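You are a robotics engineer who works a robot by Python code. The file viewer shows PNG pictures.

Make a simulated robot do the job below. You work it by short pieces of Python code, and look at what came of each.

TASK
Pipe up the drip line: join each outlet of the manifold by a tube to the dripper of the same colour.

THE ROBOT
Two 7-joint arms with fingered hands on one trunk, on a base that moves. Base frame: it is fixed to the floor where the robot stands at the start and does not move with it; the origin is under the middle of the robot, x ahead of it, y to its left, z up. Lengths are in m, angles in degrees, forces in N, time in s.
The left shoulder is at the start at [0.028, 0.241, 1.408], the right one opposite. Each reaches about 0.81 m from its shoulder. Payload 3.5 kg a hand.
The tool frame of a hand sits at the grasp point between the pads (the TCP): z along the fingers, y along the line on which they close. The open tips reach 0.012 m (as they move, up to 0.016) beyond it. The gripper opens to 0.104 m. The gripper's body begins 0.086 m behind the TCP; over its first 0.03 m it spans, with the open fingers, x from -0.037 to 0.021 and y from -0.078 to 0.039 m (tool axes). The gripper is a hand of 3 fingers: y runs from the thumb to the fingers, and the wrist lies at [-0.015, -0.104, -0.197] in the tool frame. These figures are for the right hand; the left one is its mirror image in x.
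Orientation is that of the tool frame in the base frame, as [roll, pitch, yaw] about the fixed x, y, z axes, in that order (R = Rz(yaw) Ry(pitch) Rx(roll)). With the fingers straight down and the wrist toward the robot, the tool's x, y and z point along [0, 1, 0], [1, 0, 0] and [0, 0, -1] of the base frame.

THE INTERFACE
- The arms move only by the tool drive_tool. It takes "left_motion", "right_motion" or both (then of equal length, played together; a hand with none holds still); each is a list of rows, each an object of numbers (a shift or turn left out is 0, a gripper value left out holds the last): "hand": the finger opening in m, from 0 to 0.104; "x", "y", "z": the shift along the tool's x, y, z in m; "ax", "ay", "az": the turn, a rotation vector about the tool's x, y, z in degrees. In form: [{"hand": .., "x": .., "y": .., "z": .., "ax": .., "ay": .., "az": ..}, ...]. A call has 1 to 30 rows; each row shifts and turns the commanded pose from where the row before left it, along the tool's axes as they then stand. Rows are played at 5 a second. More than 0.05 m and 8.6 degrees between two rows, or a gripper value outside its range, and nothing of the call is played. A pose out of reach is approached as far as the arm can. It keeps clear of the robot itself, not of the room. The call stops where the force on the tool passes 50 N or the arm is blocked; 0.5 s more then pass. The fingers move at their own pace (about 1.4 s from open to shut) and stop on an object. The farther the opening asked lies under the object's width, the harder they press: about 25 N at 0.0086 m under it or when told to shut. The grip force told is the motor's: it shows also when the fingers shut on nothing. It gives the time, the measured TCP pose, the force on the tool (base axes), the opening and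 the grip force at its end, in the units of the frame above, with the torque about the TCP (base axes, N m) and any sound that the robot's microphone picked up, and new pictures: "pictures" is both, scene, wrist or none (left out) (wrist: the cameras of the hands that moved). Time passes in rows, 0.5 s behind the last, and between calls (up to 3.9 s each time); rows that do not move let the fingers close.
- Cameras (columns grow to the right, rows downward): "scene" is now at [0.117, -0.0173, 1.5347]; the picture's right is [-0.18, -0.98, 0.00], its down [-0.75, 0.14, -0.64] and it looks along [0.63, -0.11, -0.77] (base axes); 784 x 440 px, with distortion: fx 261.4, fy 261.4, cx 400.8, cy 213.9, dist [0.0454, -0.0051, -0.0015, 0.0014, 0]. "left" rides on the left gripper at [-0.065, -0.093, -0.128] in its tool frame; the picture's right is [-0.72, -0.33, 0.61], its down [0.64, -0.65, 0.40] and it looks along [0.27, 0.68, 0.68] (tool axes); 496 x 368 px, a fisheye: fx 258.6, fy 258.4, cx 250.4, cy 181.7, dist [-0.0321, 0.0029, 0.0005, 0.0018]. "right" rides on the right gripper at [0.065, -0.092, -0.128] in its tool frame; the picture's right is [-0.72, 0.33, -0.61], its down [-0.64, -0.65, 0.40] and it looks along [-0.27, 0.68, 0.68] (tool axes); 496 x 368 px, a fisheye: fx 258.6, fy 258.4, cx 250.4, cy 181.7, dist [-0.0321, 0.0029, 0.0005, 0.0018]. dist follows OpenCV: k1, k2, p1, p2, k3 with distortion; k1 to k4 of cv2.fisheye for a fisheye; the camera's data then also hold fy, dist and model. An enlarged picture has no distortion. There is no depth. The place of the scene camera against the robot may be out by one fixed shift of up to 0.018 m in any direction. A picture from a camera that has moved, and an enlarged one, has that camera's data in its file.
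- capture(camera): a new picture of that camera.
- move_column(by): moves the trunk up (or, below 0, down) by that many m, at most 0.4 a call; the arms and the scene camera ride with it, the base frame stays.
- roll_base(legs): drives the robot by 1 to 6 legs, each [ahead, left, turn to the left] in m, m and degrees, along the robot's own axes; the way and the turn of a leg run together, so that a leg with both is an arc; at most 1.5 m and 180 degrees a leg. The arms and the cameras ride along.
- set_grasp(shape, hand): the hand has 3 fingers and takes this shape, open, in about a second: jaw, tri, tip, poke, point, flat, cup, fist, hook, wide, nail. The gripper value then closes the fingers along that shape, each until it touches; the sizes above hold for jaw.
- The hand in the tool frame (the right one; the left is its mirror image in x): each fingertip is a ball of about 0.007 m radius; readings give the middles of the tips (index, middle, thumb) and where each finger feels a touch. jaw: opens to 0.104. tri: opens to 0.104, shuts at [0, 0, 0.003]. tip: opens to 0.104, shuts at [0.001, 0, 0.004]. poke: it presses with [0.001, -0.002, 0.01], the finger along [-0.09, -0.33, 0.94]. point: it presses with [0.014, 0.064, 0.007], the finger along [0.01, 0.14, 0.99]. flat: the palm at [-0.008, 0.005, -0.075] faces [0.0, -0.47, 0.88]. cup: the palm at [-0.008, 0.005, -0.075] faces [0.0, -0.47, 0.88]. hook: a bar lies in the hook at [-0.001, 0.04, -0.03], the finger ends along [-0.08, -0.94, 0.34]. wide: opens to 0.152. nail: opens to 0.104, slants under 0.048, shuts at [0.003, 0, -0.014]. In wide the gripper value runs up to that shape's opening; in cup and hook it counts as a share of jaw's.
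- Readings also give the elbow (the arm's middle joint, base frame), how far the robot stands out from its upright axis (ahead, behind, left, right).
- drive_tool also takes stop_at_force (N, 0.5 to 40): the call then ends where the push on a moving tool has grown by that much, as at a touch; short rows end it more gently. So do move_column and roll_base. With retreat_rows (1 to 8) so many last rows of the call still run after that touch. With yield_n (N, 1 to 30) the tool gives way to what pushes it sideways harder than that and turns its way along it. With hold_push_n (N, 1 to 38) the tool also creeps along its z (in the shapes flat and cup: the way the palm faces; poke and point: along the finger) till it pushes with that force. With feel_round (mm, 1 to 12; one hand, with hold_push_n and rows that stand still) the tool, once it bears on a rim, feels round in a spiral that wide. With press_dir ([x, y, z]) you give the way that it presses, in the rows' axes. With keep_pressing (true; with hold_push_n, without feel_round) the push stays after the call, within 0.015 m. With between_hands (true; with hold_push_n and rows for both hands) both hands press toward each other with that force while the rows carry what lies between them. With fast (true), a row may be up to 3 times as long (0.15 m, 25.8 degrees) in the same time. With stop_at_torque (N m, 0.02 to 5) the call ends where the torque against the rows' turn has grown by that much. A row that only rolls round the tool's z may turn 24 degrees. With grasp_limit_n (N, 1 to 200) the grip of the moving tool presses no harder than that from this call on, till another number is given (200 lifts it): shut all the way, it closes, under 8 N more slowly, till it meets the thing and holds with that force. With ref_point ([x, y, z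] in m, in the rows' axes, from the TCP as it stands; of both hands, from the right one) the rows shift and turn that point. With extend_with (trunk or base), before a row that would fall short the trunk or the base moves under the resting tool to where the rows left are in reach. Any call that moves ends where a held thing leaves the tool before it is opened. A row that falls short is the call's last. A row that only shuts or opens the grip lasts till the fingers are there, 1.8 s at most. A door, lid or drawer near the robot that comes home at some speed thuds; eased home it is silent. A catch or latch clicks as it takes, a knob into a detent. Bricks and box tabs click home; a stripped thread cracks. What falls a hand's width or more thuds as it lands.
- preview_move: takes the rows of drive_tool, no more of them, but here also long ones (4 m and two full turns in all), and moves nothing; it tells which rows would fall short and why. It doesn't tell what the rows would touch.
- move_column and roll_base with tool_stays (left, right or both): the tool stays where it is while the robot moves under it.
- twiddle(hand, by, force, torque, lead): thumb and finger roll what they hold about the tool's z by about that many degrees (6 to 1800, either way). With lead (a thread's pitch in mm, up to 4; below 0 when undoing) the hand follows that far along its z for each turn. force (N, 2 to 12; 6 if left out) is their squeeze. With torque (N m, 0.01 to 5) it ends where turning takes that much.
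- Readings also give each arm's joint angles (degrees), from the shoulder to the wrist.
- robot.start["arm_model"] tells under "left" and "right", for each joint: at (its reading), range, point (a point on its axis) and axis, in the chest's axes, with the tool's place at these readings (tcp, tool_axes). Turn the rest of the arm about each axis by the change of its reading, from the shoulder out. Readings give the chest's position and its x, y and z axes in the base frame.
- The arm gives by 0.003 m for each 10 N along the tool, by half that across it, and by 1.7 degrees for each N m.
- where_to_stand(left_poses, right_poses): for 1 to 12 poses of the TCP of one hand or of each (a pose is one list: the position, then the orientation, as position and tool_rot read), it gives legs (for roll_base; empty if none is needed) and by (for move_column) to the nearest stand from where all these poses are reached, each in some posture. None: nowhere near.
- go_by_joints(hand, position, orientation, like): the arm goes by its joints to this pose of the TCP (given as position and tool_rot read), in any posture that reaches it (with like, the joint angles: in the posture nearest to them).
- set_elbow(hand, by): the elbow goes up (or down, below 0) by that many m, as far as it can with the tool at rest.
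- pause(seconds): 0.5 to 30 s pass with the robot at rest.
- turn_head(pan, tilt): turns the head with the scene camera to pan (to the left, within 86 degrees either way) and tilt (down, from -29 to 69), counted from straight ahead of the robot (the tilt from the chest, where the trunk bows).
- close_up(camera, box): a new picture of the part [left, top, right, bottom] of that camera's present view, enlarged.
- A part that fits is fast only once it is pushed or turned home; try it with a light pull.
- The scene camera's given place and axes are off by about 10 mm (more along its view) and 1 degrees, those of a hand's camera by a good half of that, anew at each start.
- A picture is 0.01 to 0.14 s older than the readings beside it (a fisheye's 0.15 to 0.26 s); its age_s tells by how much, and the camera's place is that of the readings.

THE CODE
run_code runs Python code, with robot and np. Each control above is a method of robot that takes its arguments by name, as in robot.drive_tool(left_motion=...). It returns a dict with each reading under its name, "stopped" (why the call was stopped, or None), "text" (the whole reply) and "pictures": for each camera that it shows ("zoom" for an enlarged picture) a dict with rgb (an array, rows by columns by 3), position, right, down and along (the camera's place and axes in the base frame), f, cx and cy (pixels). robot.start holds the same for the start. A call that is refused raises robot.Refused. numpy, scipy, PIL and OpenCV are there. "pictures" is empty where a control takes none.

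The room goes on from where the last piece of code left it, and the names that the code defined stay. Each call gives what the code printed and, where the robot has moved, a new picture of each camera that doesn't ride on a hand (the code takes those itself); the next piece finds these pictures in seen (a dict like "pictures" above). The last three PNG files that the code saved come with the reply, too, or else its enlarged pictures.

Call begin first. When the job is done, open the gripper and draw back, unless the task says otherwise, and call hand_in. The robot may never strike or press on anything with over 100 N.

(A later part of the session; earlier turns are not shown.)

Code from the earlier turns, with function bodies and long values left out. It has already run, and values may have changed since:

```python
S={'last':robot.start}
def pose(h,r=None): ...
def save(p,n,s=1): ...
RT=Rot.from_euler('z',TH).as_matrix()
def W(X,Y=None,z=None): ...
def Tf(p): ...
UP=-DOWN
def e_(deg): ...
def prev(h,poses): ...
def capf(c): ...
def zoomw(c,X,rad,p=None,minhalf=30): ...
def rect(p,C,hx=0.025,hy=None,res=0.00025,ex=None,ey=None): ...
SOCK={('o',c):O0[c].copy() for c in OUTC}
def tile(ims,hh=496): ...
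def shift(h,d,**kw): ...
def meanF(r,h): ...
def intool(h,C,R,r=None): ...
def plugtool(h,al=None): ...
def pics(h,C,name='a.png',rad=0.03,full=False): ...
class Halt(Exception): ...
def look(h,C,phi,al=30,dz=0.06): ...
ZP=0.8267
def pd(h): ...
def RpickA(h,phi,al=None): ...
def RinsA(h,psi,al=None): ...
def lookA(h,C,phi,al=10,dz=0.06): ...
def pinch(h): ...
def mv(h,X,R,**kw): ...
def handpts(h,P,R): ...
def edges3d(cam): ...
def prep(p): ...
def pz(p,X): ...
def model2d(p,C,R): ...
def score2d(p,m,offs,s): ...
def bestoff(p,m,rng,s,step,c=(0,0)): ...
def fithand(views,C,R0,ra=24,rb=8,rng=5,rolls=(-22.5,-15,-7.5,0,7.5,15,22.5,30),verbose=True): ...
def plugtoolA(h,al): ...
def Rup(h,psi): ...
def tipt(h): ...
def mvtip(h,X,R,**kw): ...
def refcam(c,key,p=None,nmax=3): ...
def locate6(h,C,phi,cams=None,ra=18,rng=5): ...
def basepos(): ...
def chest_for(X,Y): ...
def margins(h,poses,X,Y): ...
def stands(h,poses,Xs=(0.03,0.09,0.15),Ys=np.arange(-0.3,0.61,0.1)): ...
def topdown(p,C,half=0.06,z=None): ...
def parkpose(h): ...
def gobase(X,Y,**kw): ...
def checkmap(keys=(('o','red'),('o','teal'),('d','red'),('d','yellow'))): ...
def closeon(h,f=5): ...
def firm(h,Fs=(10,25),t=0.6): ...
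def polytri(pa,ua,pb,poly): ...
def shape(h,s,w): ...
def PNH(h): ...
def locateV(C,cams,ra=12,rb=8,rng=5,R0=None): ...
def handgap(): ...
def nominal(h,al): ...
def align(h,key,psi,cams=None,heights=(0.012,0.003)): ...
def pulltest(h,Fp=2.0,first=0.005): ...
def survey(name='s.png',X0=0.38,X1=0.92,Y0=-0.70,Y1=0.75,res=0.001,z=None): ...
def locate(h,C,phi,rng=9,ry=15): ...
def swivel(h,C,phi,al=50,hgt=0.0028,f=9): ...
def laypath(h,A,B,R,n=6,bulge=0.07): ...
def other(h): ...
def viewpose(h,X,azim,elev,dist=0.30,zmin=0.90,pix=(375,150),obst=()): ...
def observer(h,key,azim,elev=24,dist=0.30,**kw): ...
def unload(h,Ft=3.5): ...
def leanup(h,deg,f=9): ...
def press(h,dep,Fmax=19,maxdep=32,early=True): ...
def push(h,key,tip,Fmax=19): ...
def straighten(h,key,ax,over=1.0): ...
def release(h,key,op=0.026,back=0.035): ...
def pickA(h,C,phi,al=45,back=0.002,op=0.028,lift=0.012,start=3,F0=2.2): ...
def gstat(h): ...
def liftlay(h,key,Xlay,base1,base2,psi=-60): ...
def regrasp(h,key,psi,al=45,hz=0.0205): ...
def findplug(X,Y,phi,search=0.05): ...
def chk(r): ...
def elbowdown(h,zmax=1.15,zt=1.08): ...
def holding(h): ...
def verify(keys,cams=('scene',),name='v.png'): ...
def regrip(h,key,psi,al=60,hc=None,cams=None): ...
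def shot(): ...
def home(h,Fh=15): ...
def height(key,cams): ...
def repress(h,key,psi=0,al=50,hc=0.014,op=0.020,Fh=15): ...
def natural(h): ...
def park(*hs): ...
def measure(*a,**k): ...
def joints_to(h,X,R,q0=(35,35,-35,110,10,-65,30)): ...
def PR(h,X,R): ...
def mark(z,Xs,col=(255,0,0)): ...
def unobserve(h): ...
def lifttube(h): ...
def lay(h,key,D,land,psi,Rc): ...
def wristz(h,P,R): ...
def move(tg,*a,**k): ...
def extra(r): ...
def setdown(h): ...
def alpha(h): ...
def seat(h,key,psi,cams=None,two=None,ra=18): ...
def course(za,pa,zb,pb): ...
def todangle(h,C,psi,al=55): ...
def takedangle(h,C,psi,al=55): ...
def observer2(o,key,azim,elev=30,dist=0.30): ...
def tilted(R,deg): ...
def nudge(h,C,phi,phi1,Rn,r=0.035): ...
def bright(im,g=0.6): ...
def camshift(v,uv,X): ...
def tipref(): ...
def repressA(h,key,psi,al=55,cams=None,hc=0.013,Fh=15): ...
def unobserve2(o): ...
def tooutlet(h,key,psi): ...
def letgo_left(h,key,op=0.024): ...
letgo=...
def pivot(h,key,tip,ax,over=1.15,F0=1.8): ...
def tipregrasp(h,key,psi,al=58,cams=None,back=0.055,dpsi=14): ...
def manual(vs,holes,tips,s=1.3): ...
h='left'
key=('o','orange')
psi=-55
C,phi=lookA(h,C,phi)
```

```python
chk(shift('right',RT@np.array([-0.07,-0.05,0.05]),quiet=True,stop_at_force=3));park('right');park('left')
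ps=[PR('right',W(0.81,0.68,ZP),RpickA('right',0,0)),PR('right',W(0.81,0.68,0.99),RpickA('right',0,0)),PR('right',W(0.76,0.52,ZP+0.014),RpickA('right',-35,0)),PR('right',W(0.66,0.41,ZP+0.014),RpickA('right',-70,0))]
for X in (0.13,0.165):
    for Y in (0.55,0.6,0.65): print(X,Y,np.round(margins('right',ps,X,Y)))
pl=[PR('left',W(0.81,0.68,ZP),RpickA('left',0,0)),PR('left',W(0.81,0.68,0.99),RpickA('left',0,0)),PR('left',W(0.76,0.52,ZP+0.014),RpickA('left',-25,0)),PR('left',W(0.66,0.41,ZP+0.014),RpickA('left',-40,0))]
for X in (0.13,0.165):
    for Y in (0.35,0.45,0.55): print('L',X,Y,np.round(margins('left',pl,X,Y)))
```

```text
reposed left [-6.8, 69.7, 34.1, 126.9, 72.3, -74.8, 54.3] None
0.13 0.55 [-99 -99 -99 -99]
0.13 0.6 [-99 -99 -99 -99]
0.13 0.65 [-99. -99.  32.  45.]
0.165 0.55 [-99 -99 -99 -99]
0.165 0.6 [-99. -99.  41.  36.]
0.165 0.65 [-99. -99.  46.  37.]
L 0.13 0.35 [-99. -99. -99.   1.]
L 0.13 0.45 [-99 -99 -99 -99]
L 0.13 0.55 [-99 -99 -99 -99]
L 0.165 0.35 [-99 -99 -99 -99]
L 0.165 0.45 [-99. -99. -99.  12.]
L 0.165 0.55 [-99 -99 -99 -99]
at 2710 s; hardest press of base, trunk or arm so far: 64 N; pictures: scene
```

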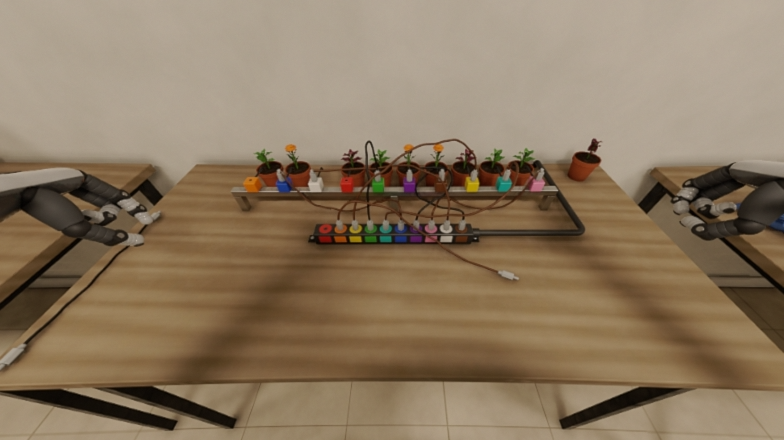

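```python
pl=[PR('left',W(0.465,0.695,ZP),RpickA('left',0,0)),PR('left',W(0.465,0.695,0.99),RpickA('left',0,0)),PR('left',W(0.48,0.50,ZP+0.014),RpickA('left',60,0))]
for X in (-0.04,0.03):
    for Y in (0.3,0.4,0.5,0.6): print('L',X,Y,np.round(margins('left',pl,X,Y)))
gobase(0.0,0.42)
C,phi=locate('scene',W(0.465,0.695,ZP),180);zs=zoomw('scene',C,0.06);save(tile([S['ov'],zs['rgb']],400),'a.png')
im,G=rect(zs,C,0.05,res=0.00025);save(im,'b.png')
```

```text
L -0.04 0.3 [26. 16. 43.]
L -0.04 0.4 [35. 25. 45.]
L -0.04 0.5 [42. 32. 41.]
L -0.04 0.6 [46. 36. 24.]
L 0.03 0.3 [33. 22. 27.]
L 0.03 0.4 [42. 30. 28.]
L 0.03 0.5 [48. 36. 37.]
L 0.03 0.6 [48. 37. 28.]
base (array([-0.0059,  0.4033]), 0.0) None []
plug [0.4637 0.6938] az 177.7 quality 0.63
at 2713 s; hardest press of base, trunk or arm so far: 64 N; pictures: scene, a.png, b.png
```

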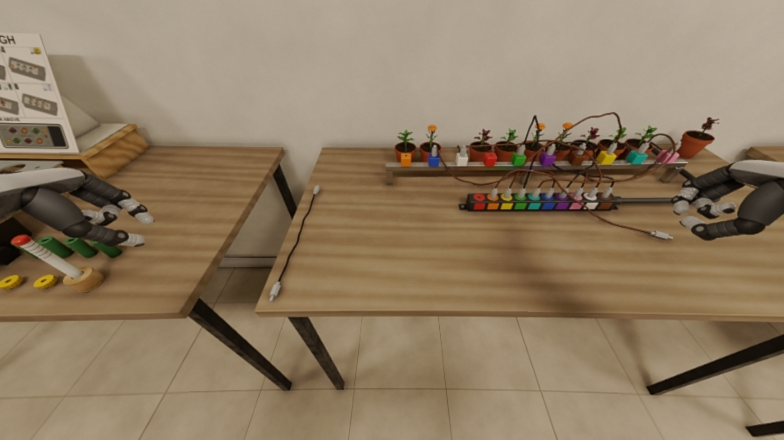

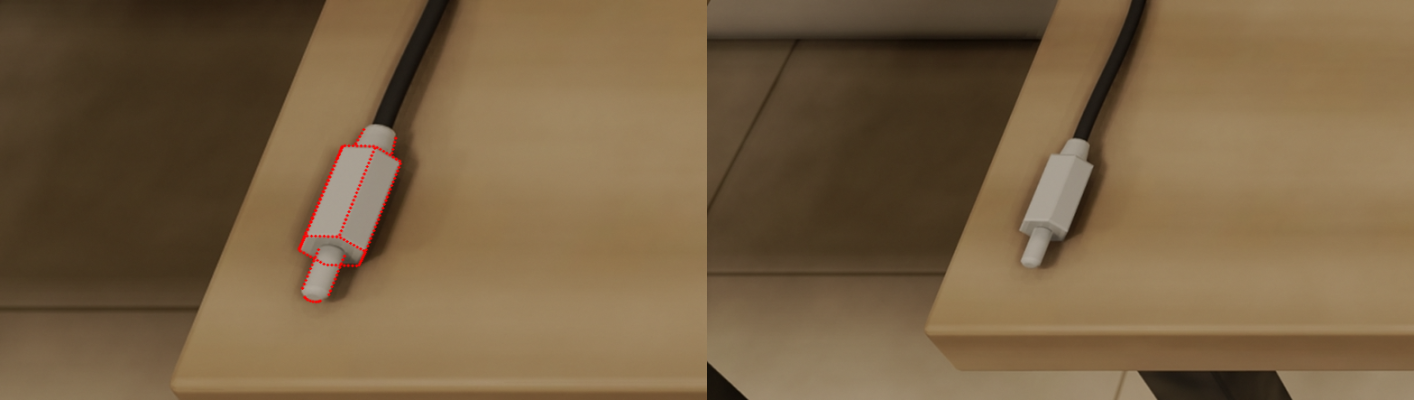

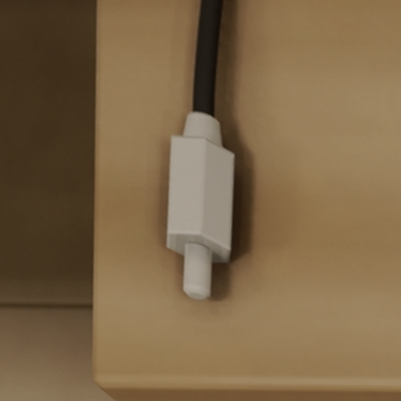

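```python
h='left';shape(h,'nail',0.028);ph=phi-180
Rg=RpickA(h,ph,10);X=C+UP*0.16+e_(ph)*0.02
print(prev(h,[PR(h,X,Rg)]))
joints_to(h,X,Rg);print('elbow',Tf(S['last']['left_elbow']))
chk(move({h:(np.r_[C[:2],ZP+0.06]+e_(ph)*0.03+Rg[:,1]*0.025,Rg)},hold=2,quiet=True));print('elbow',Tf(S['last']['left_elbow']))
C,phi=locate(h,C,phi);save(S['ov'],'a.png');ph=phi-180
if S['q']<0.35: raise Halt('poor fit')
pickA(h,C,ph,0,back=0,op=0.026);gstat(h);print('elbow',Tf(S['last']['left_elbow']))
mv(h,W(0.47,0.60,ZP+0.014),RpickA(h,40,0),step=0.015,astep=6)
mv(h,W(0.49,0.48,ZP+0.014),RpickA(h,80,0),step=0.015,astep=6);gstat(h)
```

```text
every row is in reach
left fingertips at the last pose, as now bent (base frame): [[0.577, 0.392, 0.986], [0.585, 0.416, 1.021], [0.583, 0.435, 0.987]]
by joints [59.2, 57.1, -44.0, 92.4, 101.4, -80.2, -69.9] elbow z 1.1173
elbow [0.2144 0.8865 1.1173]
elbow [0.2156 0.8727 1.0797]
plug [0.464  0.6923] az 178.0 quality 0.60
pressed at 0.0 [ 0.8  -0.12  2.36] [[-0.0055, 0.016, -0.0062], None, None] [0.3 1. ]
closed 0.0137 4.6 [ 0.31 -0.68  2.67] [[-0.0039, 0.0123, -0.014], [0.009, -0.0046, -0.0492], [-0.0017, -0.016, -0.0144]] [[-0.0034, 0.0102, -0.0121], None, [-0.0025, -0.0089, -0.0146]]
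  firm 10 0.0099 9.4 [[-0.003, 0.006, -0.0155], None, [-0.0023, -0.0083, -0.0135]]
  firm 25 0.0085 25.0 [[-0.0014, 0.0061, -0.0134], None, [-0.0022, -0.0089, -0.0138]]
left grip 0.0085 25.0 [[-0.0014, 0.0061, -0.0134], None, [-0.0022, -0.0089, -0.0138]] [49.0, 49.4, -50.2, 77.5, 98.3, -74.8, -80.1]
elbow [0.2142 0.863  1.0664]
left grip 0.0076 25.3 [[-0.0018, 0.0051, -0.0135], None, [-0.0019, -0.0096, -0.0143]] [38.8, 21.2, -53.3, 103.9, 12.0, -79.2, 46.1]
at 2734 s; hardest press of base, trunk or arm so far: 64 N; pictures: scene, a.png
```

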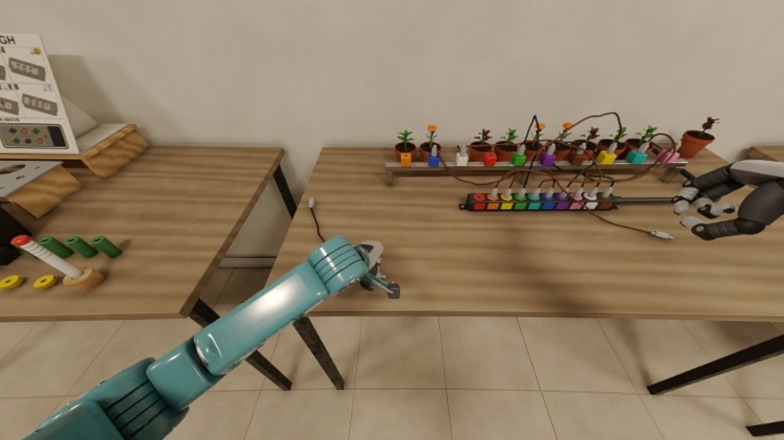

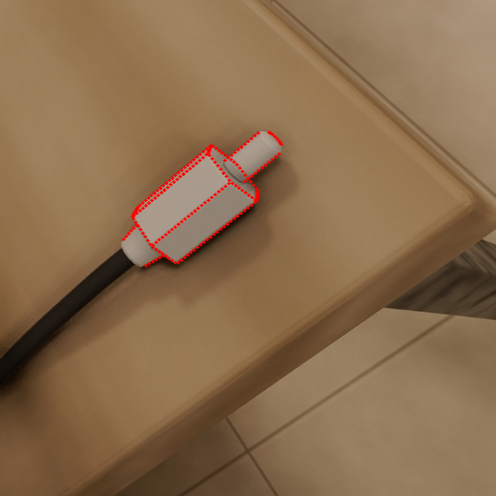

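```python
gobase(0.02,0.25,tool_stays=h)
b,_=basepos();gobase(b[0]+0.07,b[1]-0.44);print(Tf(pinch(h)))
mv(h,W(0.575,-0.01,ZP+0.012),RpickA(h,92,0),step=0.012,stop_at_force=4)
try: setdown(h)
except Halt as e:
    print(e)
    if 'left the tool' not in str(e): raise
    chk(shift(h,[0,0,0.05],step=0.012,quiet=True))
chk(shift(h,[0,0,0.10],quiet=True));park(h);gobase(0.10,0.02);survey()
```

```text
base (array([0.0241, 0.2523]), -0.20000000000000018) None ['left_touch: [[-0.0028, 0.006, -0.0126], -, [-0.0028, -0.009, -0.014]]']
base (array([ 0.0935, -0.1828]), 0.6999999999999993) None ['left_touch: [[-0.0034, 0.0057, -0.0136], -, [-0.0039, -0.0093, -0.0138]]']
[0.5595 0.0468 0.8401]
down 0.0009371194641423219 [-0.44 -0.34  1.24]
base (array([0.0994, 0.0188]), -0.20000000000000018) None []
at 2756 s; hardest press of base, trunk or arm so far: 64 N; pictures: scene, s.png
```

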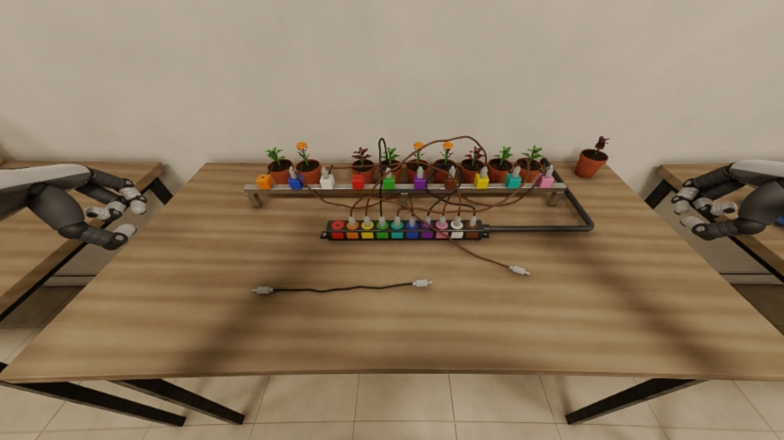

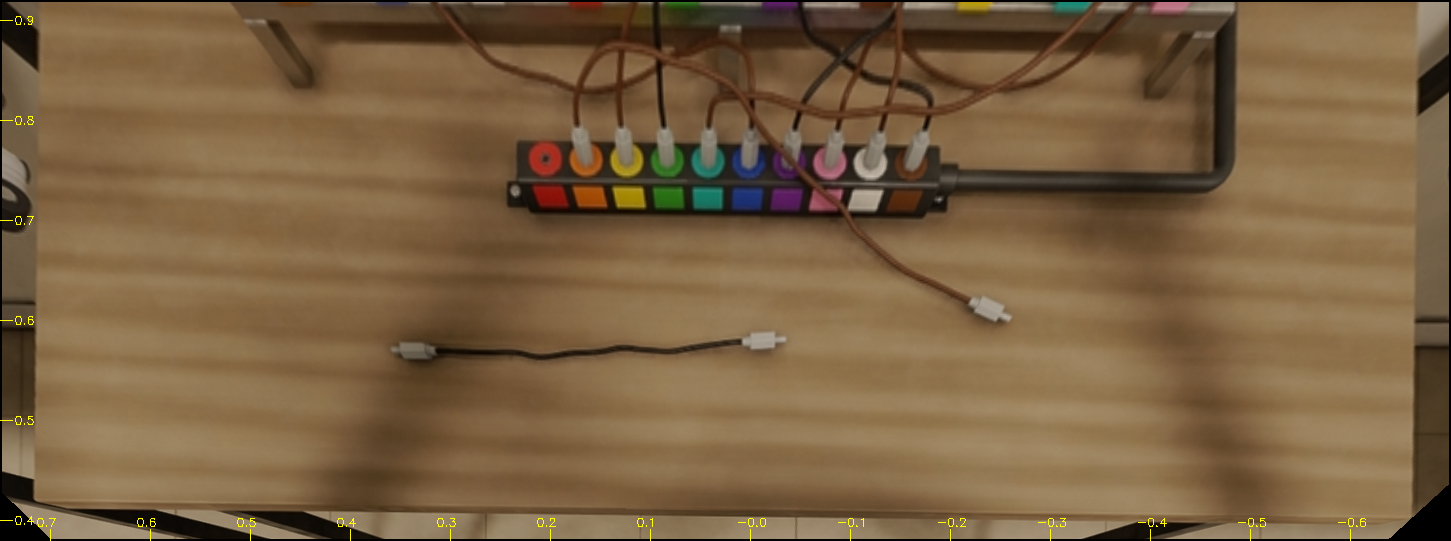

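```python
if 'refcam0' not in globals(): refcam0=refcam
RC={}
def refcam(c,key,p=None,nmax=3):
    p=p or capf(c);d,k=refcam0(c,key,p,nmax)
    if d is not None: RC[c,key]=(p['position'].copy(),d,k);return d,k
    if (c,key) in RC and np.linalg.norm(RC[c,key][0]-p['position'])<0.005: return RC[c,key][1:]
    return None,None
h='left';shape(h,'nail',0.028);key=('o','red');psi=-55
C,phi=locate('scene',W(0.569,0.336,ZP),90)
joints_to(h,C+UP*0.16+e_(phi)*0.02,RpickA(h,phi,10))
C,phi=lookA(h,C,phi);save(S['ov'],'a.png')
if S['q']<0.3: raise Halt('poor fit')
pickA(h,C,phi,45);tooutlet(h,key,psi)
observer('right',key,-137)
measure(h,key,None,ra=30,rolls=(-15,0,15),name='b.png');save(zoomw('scene',W(0.70,0.08,0.9),0.16),'c.png',1.2);print(RC.keys())
```

```text
plug [0.5688 0.3332] az 88.7 quality 0.55
by joints [52.4, 69.2, -47.5, 126.4, 44.1, -80.3, 46.4] elbow z 1.1361
plug [0.5684 0.3332] az 89.3 quality 0.43
pressed at 0.0 [-0.71  0.23  2.5 ] [[-0.0066, 0.0169, -0.0059], None, [-0.007, -0.016, -0.0082]] [1.  2.6]
closed 0.0118 4.7 [ 0.38 -0.07  3.94] [[-0.0026, 0.0115, -0.0132], [0.0084, -0.0039, -0.0471], [-0.0024, -0.0173, -0.0142]] [[-0.0059, 0.0072, -0.0081], None, [-0.0047, -0.0098, -0.0109]]
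  firm 10 0.0102 4.6 [[-0.0028, 0.0068, -0.0128], None, [-0.003, -0.009, -0.0126]]
  firm 25 0.009 11.0 [[-0.002, 0.0063, -0.012], None, [-0.0022, -0.0088, -0.011]]
left grip 0.0068 11.3 [[-0.0023, 0.0059, -0.0103], None, [-0.0009, -0.0081, -0.0098]] [25.3, 25.5, -22.6, 99.7, 14.7, -43.5, 86.4]
view [0.683 0.058 0.991] margin 42
observer joints [55.0, 20.1, -61.5, 102.3, 9.1, -42.5, 8.7]
[ 38.  -20.6 -20.9] scores [65. 27. 46.]  in tool [ -3.9  -1.9 -10.2] alpha -9.2 tilt deg [-25.7  28.9] tip-socket mm [-29.8  17.3  44.7]
dict_keys([('right', ('o', 'red')), ('scene', ('o', 'red'))])
at 2782 s; hardest press of base, trunk or arm so far: 64 N; pictures: scene, a.png, b.png, c.png
```

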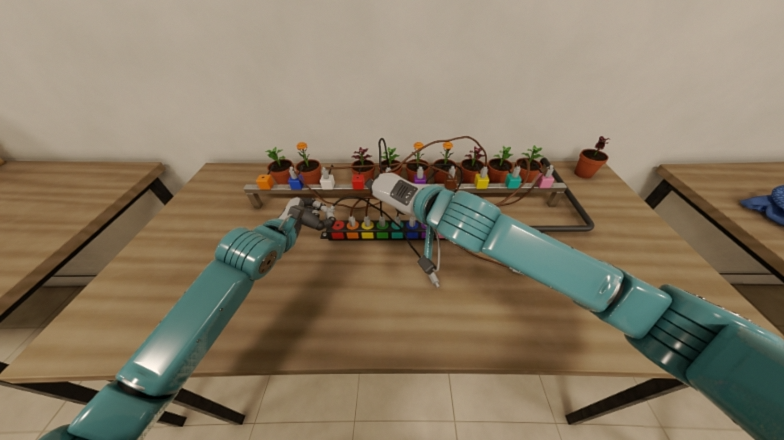

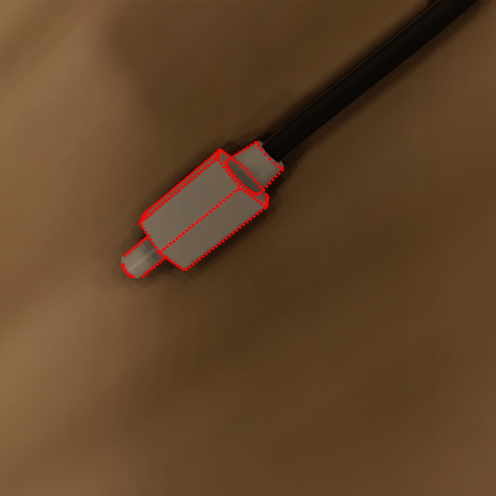

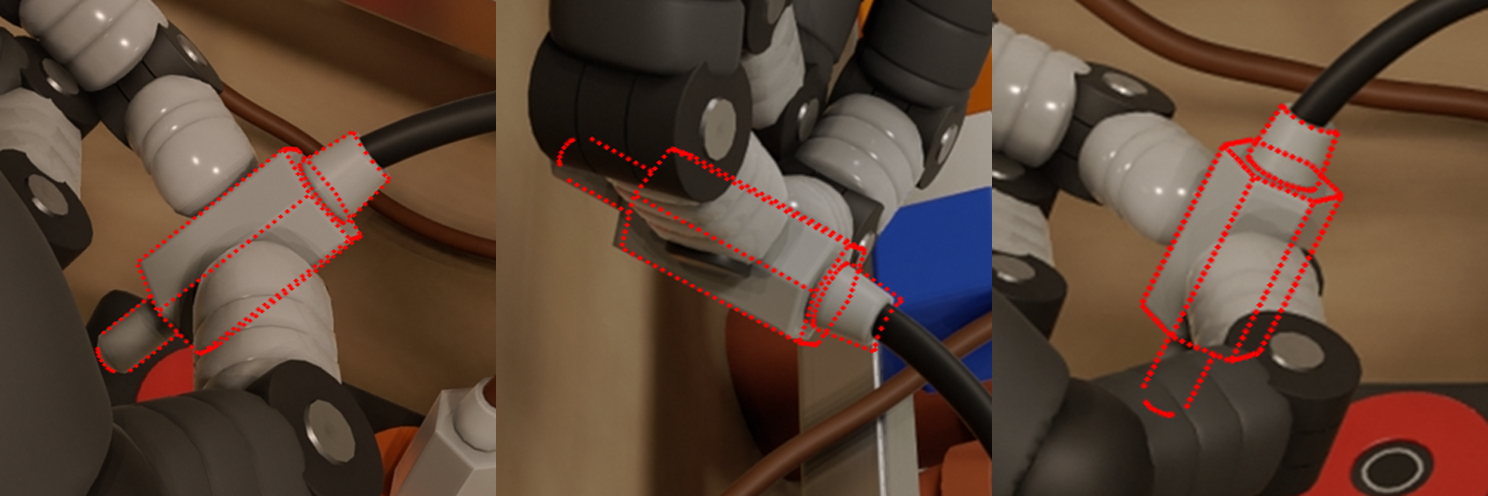

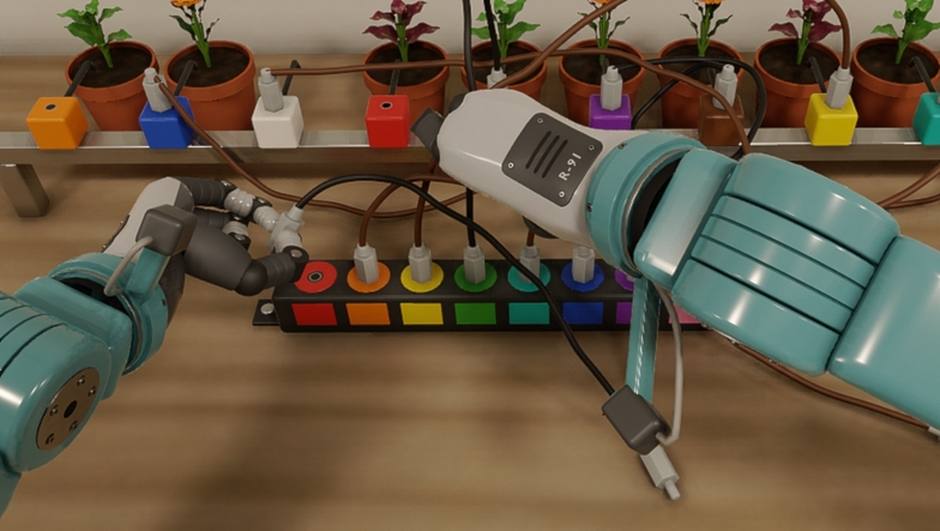

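```python
Rh=RinsA(h,psi,17)
mvtip(h,SOCK[key]+[0,0,0.016],Rh,step=0.012,astep=4,hold=2,stop_at_force=4)
tip,ax=measure(h,key,None,ra=12,rolls=(-15,0,15),name='a.png')
chk(shift(h,SOCK[key]+[0,0,0.004]-tip,step=0.005,hold=2,quiet=True,k=0))
tip,ax=measure(h,key,None,ra=6,rb=0,rng=3,rolls=(-8,8),name='b.png');print(wristz(h,*pose(h)),Tf(S['last']['left_elbow']))
```

```text
[0.4 3.3 2.1] scores [63. 39. 48.]  in tool [-2.1 -1.1 -9.5] alpha -9.8 tilt deg [-15.7  20.6] tip-socket mm [ 0.7  0.7 14.4]
[-0.3  0.  -1.2] scores [61. 31. 48.]  in tool [-3.2 -1.1 -8.2] alpha -9.4 tilt deg [-15.5  20.4] tip-socket mm [ 1.  -0.2  4.1]
0.9237199840593799 [0.2759 0.3543 0.9419]
at 2786 s; hardest press of base, trunk or arm so far: 64 N; pictures: scene, a.png, b.png
```

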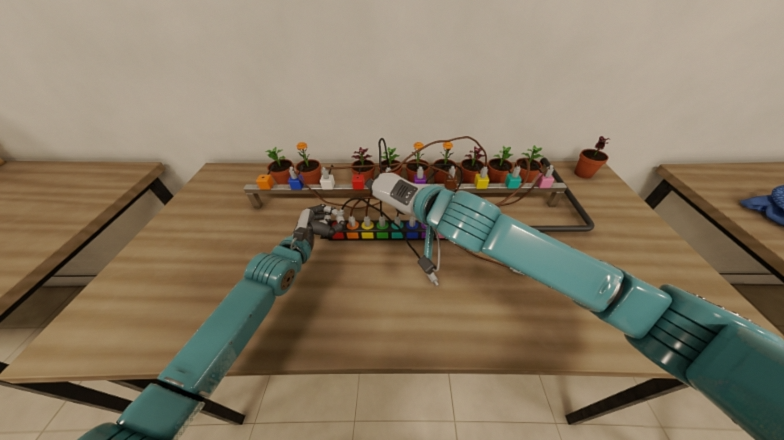

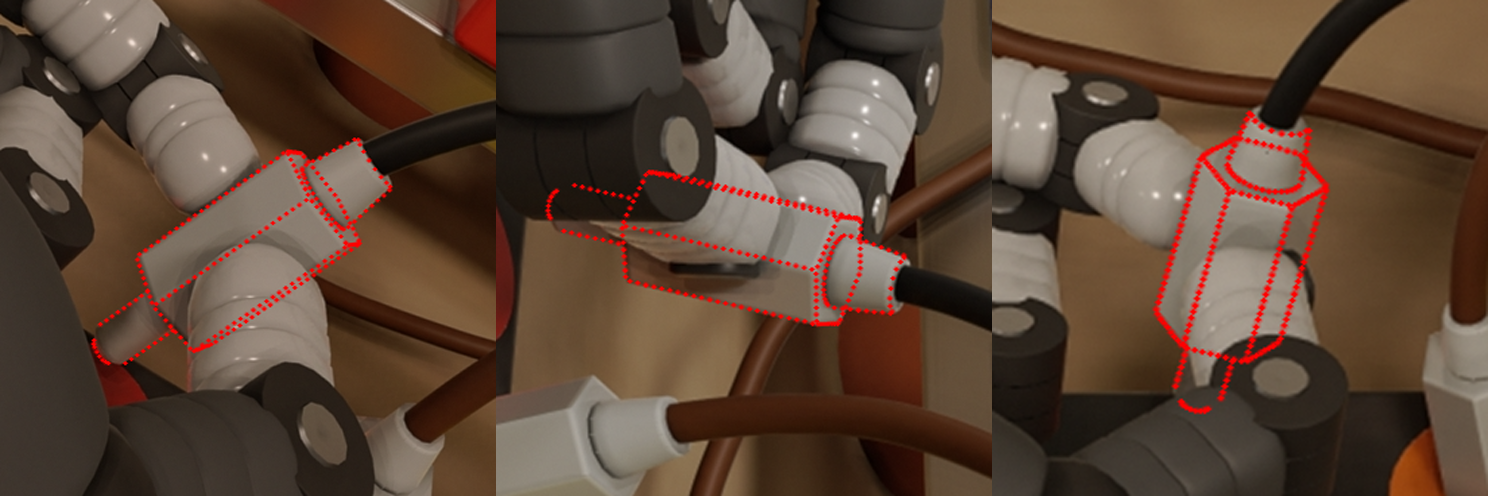

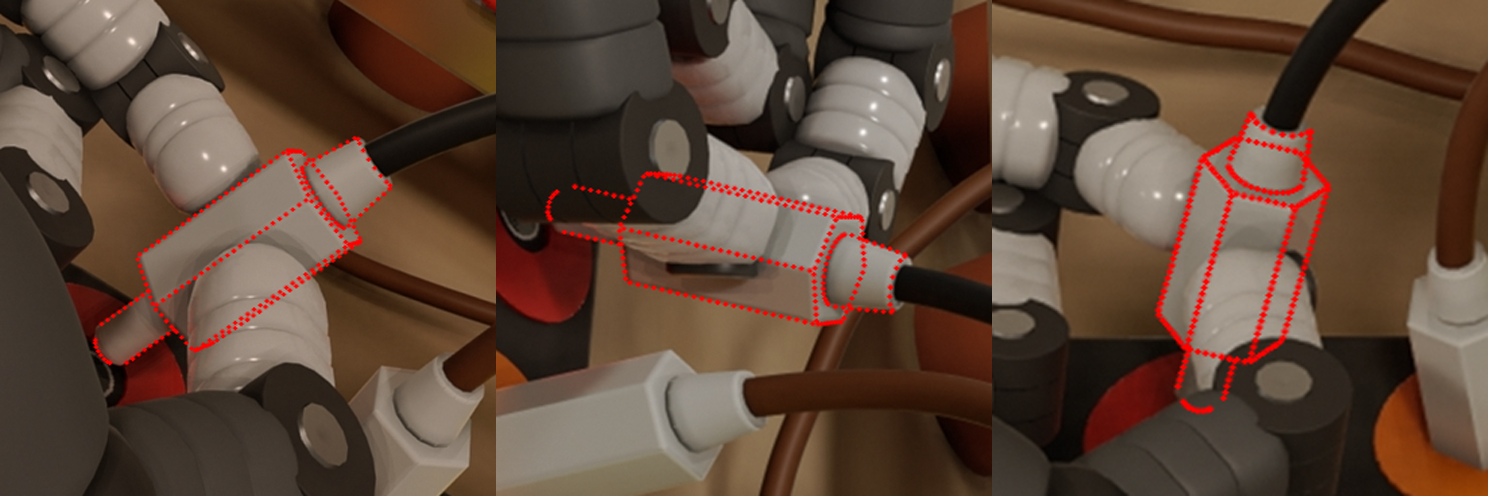

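```python
pivot(h,key,tip,ax,over=1.25)
tip,ax=measure(h,key,None,ra=24,rb=0,rng=5,rolls=(-10,10),name='b.png');print(wristz(h,*pose(h)))
```

```text
down -0.8:0.2 0.4:0.1 1.6:1.2 2.8:3.0
pivot (0.1,1.4) (-1.8,2.3) (-4.3,2.1) (-4.9,2.2) (-5.4,3.0) (-6.0,2.7) (-6.2,2.3)
[ 5.3  3.9 -2.3] scores [56. 42. 36.]  in tool [-2.1 -3.5 -7.7] alpha 11.5 tilt deg [0.1 6.5] tip-socket mm [-0.8  0.5 -2.6]
0.9193461921684498
at 2795 s; hardest press of base, trunk or arm so far: 64 N; pictures: scene, b.png
```

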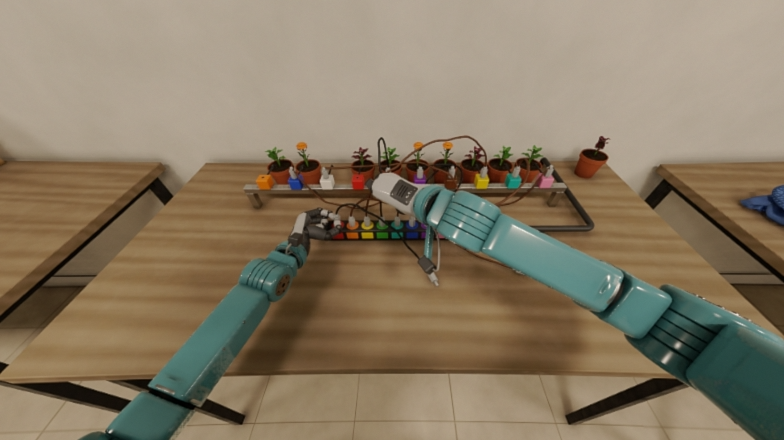

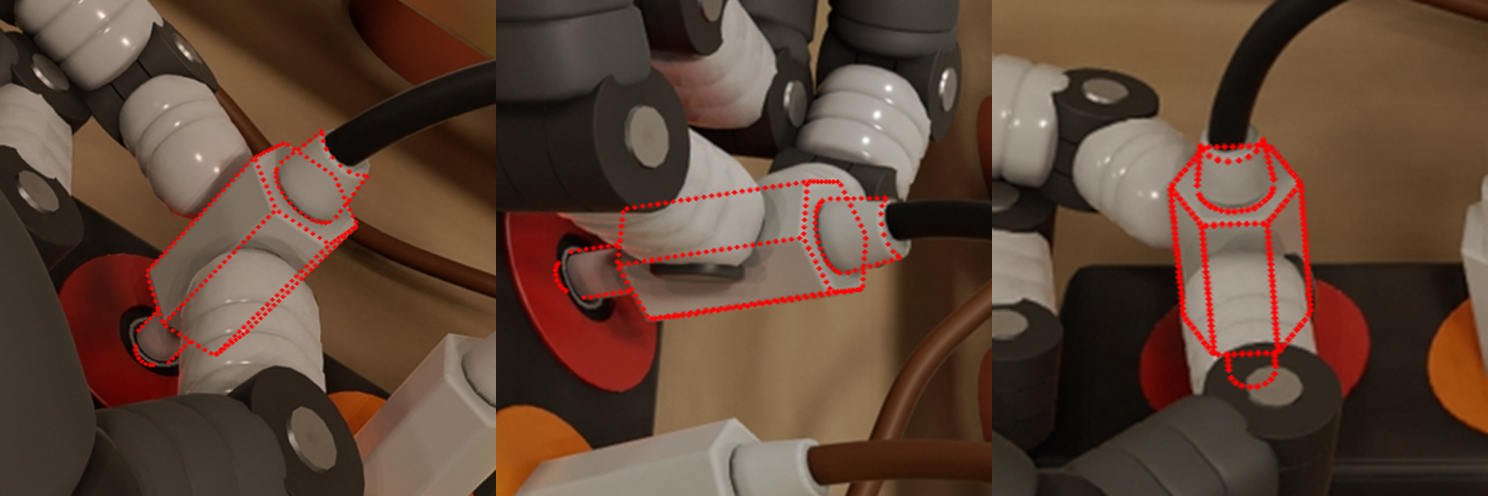

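```python
hd=np.r_[ax[:2],0];hd/=np.linalg.norm(hd)
r=chk(shift(h,hd*0.001+[0,0,-0.001],hold=5,quiet=True,k=0));print(meanF(r,h)@RT)
press(h,5,Fmax=7.5,maxdep=11.5,early=False);unload(h,3)
tip,ax=measure(h,key,None,ra=6,rb=0,rng=4,rolls=(0,),name='a.png')
if -(tip-SOCK[key])[2]<0.0042: raise Halt('barb not in')
tipregrasp(h,key,psi);sn=press(h,6,early=False,Fmax=18)
if not sn: raise Halt('no snap')
home(h,14);letgo(h,key)
verify([('o','green'),('o','yellow'),('o','orange'),key],cams=('right',))
```

```text
t=2796.5 stopped=None
 left p=[0.7799, -0.1156, 0.8763] rot=[179.0, 73.2, 118.4] F=[4.2, -4.8, 3.0] T=[-0.01, -0.01, 0.0] w=0.0062 g=25.0 err [ 2.  -4.1  3.6] ['left_touch: [[-0.0009, 0.0054, -0.0085], -, [-0.0008, -0.0084, -0.0086]]']
[ 4.2376 -4.7893  3.8   ]
7:3.5(3,-4) 9:4.5(2,-4) 11:6.3(1,-2) 12:7.8(0,-2) grip 25.5
unloaded [-0.0687 -2.0666  2.51  ] [[-0.0027, 0.0047, -0.0095], None, [-0.0023, -0.0086, -0.0089]]
[-1.1 -0.2 -1.3] scores [54. 37. 40.]  in tool [-4.3 -2.4 -9.6] alpha 12.6 tilt deg [0.3 5.6] tip-socket mm [ 0.2 -0.1 -5.8]
t=2803.9 stopped=None
 left p=[0.7648, -0.0888, 0.8877] rot=[179.1, 73.0, 118.6] F=[0.5, 0.0, -0.1] T=[0.03, -0.05, 0.02] w=0.0260 g=0.0 err [-2.2  4.2 -2.6] []
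standing plug rel [-0.5 -2.7 19. ] tilt [-0.4  6.2] vertex 36 dpsi -14
closed 0.0083 5.8 [ 0.03 -0.04  0.19] [[-0.001, 0.0112, 0.0037], [0.009, -0.0034, -0.0553], [-0.0001, -0.0126, 0.0037]] [[0.0001, 0.0072, 0.0033], None, [-0.0009, -0.0081, 0.0035]]
  firm 25 0.0084 24.9 [[0.0001, 0.0074, 0.0026], None, [-0.0006, -0.0073, 0.0029]]
righted [-1.0528 -2.0726 -0.59  ]
8:2.5(-1,-2) 10:3.5(-0,-1) 12:5.1(-1,-1) 13:6.4(-0,-1) 14:7.8(-0,-1) 16:9.1(-0,-1) 18:10.7(-1,-1) 19:12.2(-1,0) 20:9.6(-2,-1) SNAP grip 24.8
home at 15.56
unloaded [-1.5498 -0.795   3.1   ] [[-0.0012, 0.0066, 0.0039], None, [-0.0002, -0.007, 0.0025]]
('o', 'green') centre height 13; ('o', 'yellow') centre height 13; ('o', 'orange') centre height 13; ('o', 'red') centre height 12;
at 2833 s; hardest press of base, trunk or arm so far: 64 N; pictures: scene, a.png, b.png, v.png
```

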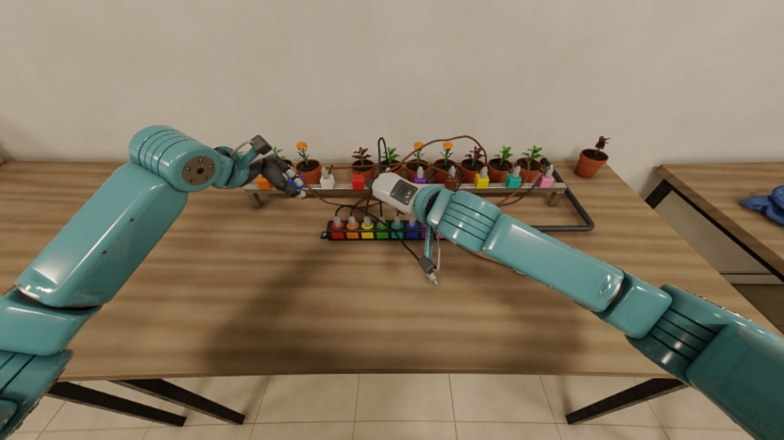

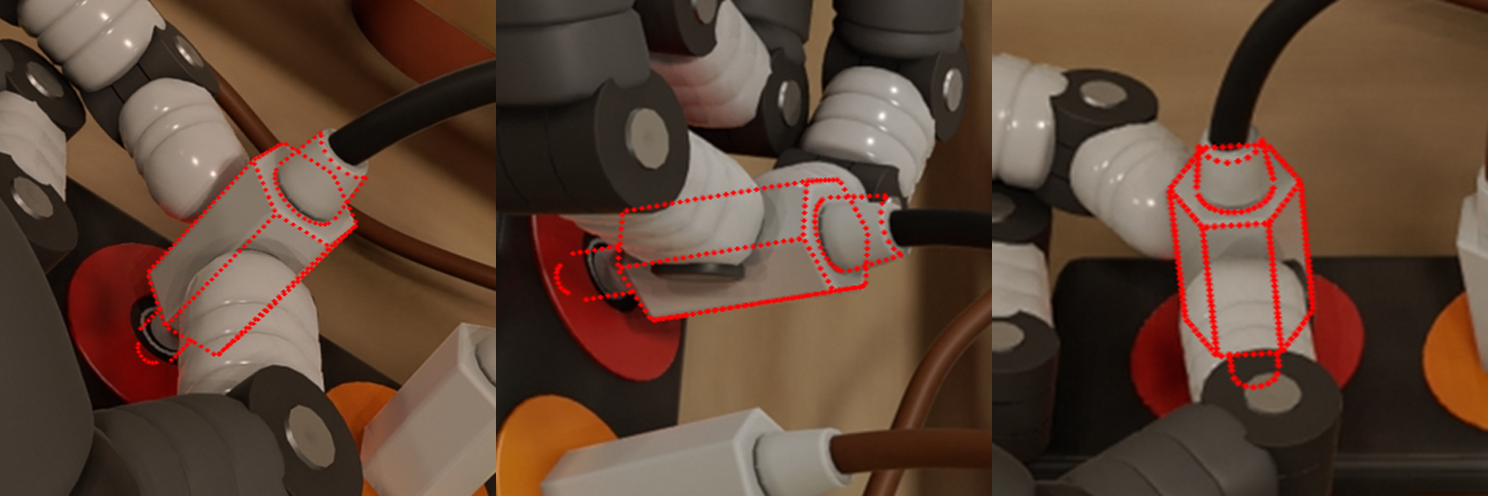

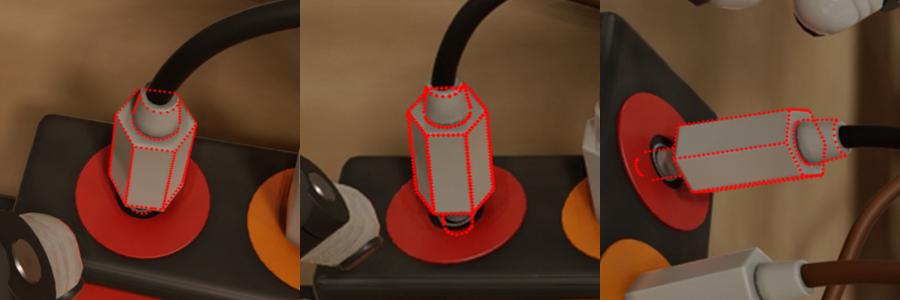

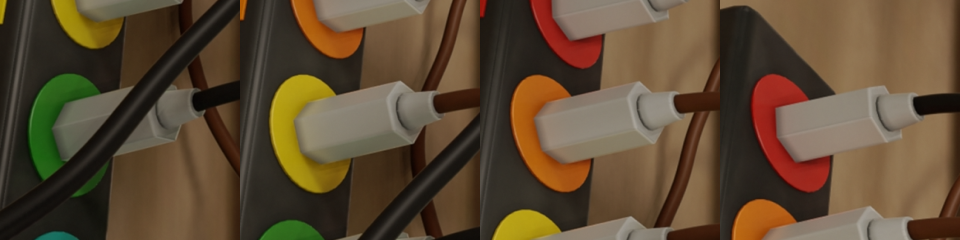

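```python
chk(shift('right',RT@np.array([-0.07,-0.05,0.05]),quiet=True,stop_at_force=3));park('right');h='right';shape(h,'tip',0.024)
gobase(0.13,0.08);mv('left',W(0.60,0.38,1.08),RinsA('left',-70,55))
joints_to(h,W(0.62,-0.03,0.99),RpickA(h,-122,-20))
Xc=W(0.65,0.05,0.86);za=zoomw(h,Xc,0.10);zb=zoomw('scene',W(0.69,0.07,0.88),0.13)
save(za,'a.png',1.5);save(zb,'b.png',1.5)
```

```text
base (array([0.1262, 0.0799]), 0.09999999999999964) None []
by joints [52.9, 25.1, -48.8, 124.5, 17.8, -111.3, 92.7] elbow z 1.0289
at 2850 s; hardest press of base, trunk or arm so far: 64 N; pictures: scene, a.png, b.png
```

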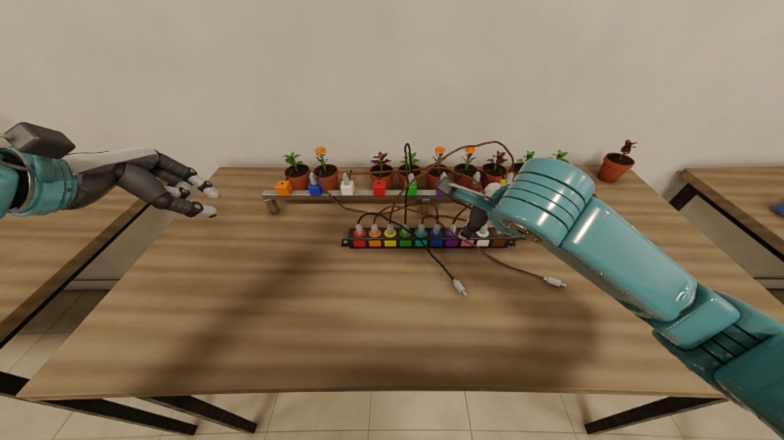

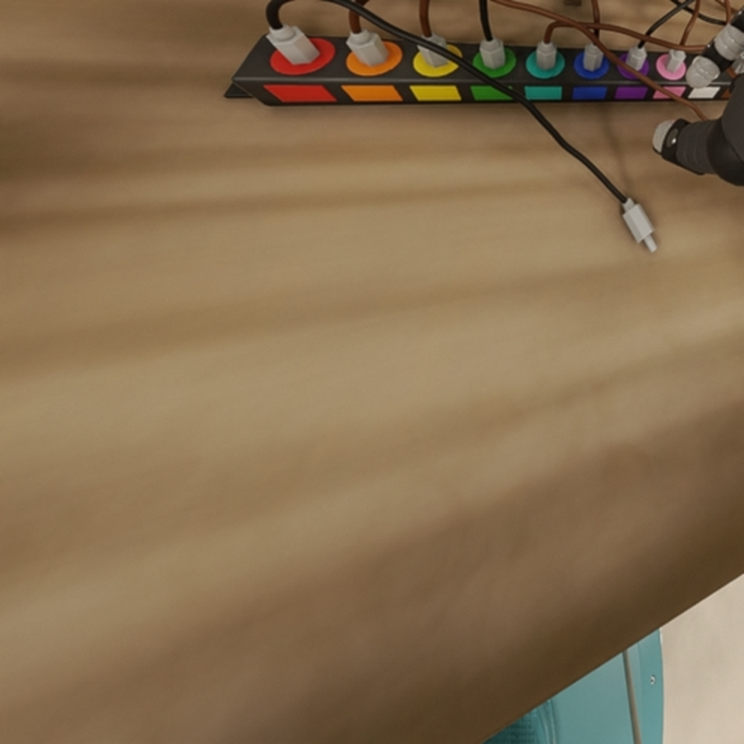

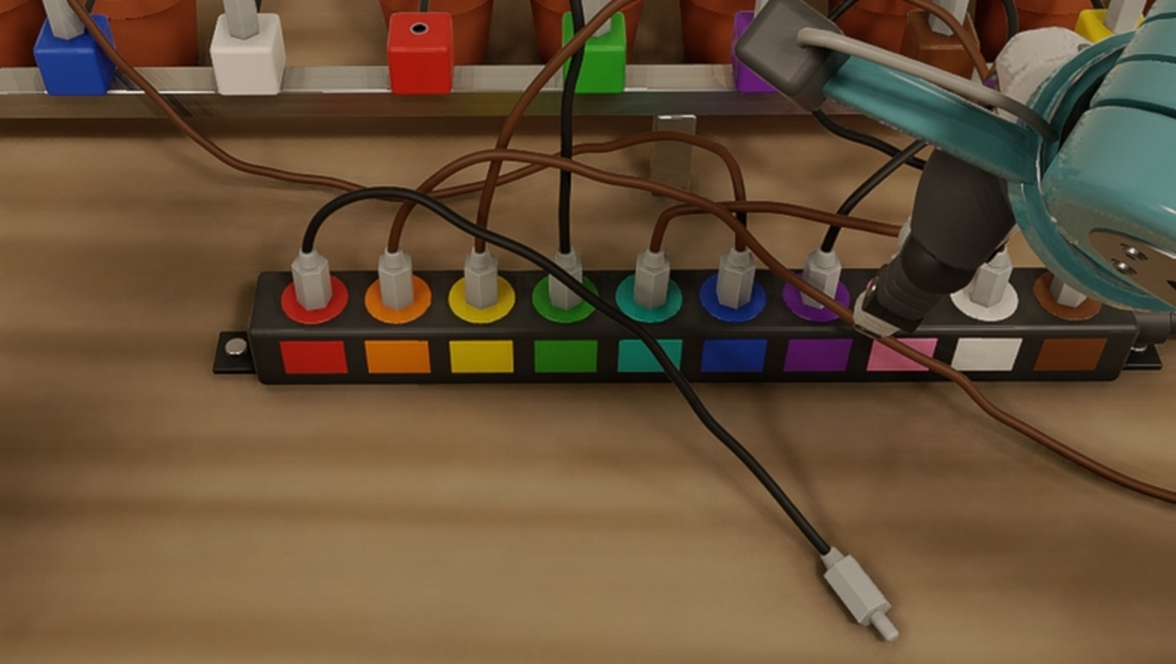

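```python
TP=course(zb,np.array([(826,551),(790,508),(750,462),(712,425),(680,380),(650,342),(600,303)])/1.5,za,np.array([(625,201),(605,182),(585,161),(565,145),(545,122),(525,102),(495,84),(460,62)])/1.5)
s_=np.r_[0,np.cumsum(np.linalg.norm(np.diff(TP,axis=0),axis=1))];A=np.array([np.interp(0.08,s_,TP[:,i]) for i in range(3)]);print(Tf(A))
gobase(0.13,0.09,tool_stays=h) if False else None
Rg=RpickA(h,-126,-22)
mv(h,A-Rg[:,2]*0.04,Rg,step=0.015,hold=2,stop_at_force=3)
za=zoomw(h,A,0.05);zb=zoomw('scene',A,0.05);save(tile([mark(za,[A,*TP]),mark(zb,[A,*TP])],420),'a.png');gstat(h)
```

```text
[ 0.613 -0.026  0.83 ] s=0.000
[ 0.624 -0.01   0.846] s=0.025
[0.637 0.006 0.859] s=0.049
[0.647 0.021 0.871] s=0.071
[0.657 0.035 0.888] s=0.095
[0.666 0.047 0.902] s=0.116
[0.676 0.067 0.915] s=0.142
[0.6509 0.026  0.8772]
right grip 0.0236 0.0 None [48.0, 18.8, -56.9, 111.8, 6.0, -100.8, 99.8]
at 2854 s; hardest press of base, trunk or arm so far: 64 N; pictures: scene, a.png
```

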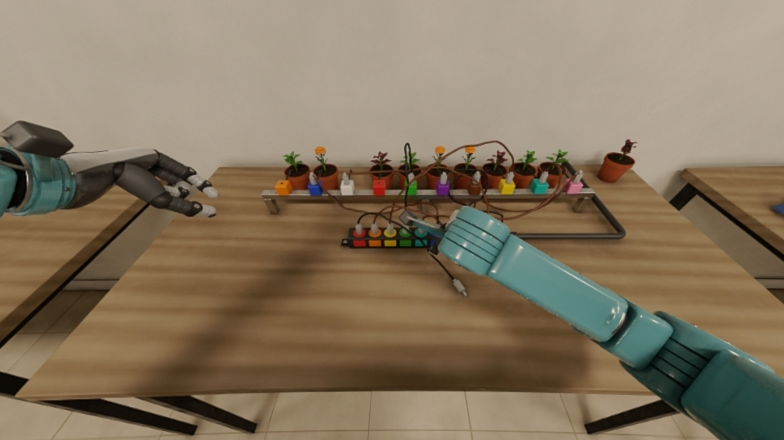

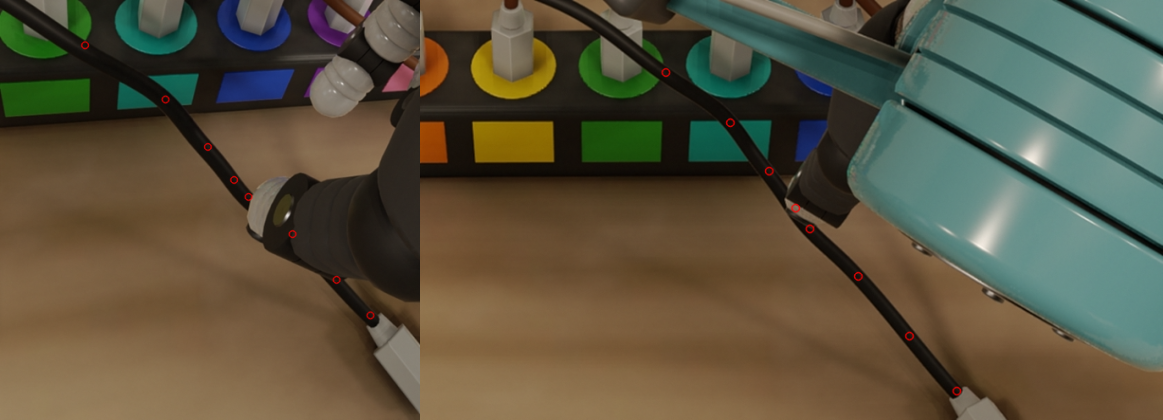

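```python
mv(h,A+Rg[:,2]*0.001,Rg,step=0.008,hold=2,stop_at_force=3);closeon(h,8)
mv(h,W(0.64,0.05,0.94),RpickA(h,-115,-15),step=0.012,stop_at_force=3)
mv(h,W(0.63,0.075,0.99),RpickA(h,-90,2),step=0.012,astep=5,stop_at_force=3);gstat(h)
mv(h,W(0.615,0.115,1.025),RpickA(h,-45,22),step=0.012,astep=5,hold=2,stop_at_force=3);gstat(h)
save(zoomw('scene',W(0.70,0.12,0.96),0.14),'b.png')
mv(h,W(0.62,0.155,1.045),RpickA(h,10,28),step=0.012,astep=5,stop_at_force=3)
mv(h,W(0.655,0.175,1.06),RpickA(h,48,28),step=0.012,astep=5,hold=6,stop_at_force=3);gstat(h)
Xg=pinch(h)+RT@np.array([0.055,0.05,-0.05])
zb=zoomw('scene',Xg,0.12);zc=zoomw('left',Xg,0.10);save(tile([mark(zb,[Xg]),mark(zc,[Xg])],443),'a.png')
```

```text
closed 0.0 7.8 [0.05 0.13 0.11] [[0.001, 0.0061, 0.0046], [-0.0088, -0.0036, -0.0496], [-0.0002, -0.0088, 0.004]] None
right grip 0.0 8.1 None [77.8, 12.3, -72.0, 103.0, 36.1, -102.2, 74.8]
right grip 0.0 8.4 None [87.6, 11.0, -78.8, 106.2, 43.1, -88.6, 37.3]
right grip 0.0 7.6 None [89.1, 2.9, -65.8, 59.6, 106.2, -78.2, -94.0]
at 2873 s; hardest press of base, trunk or arm so far: 64 N; pictures: scene, b.png, a.png
```

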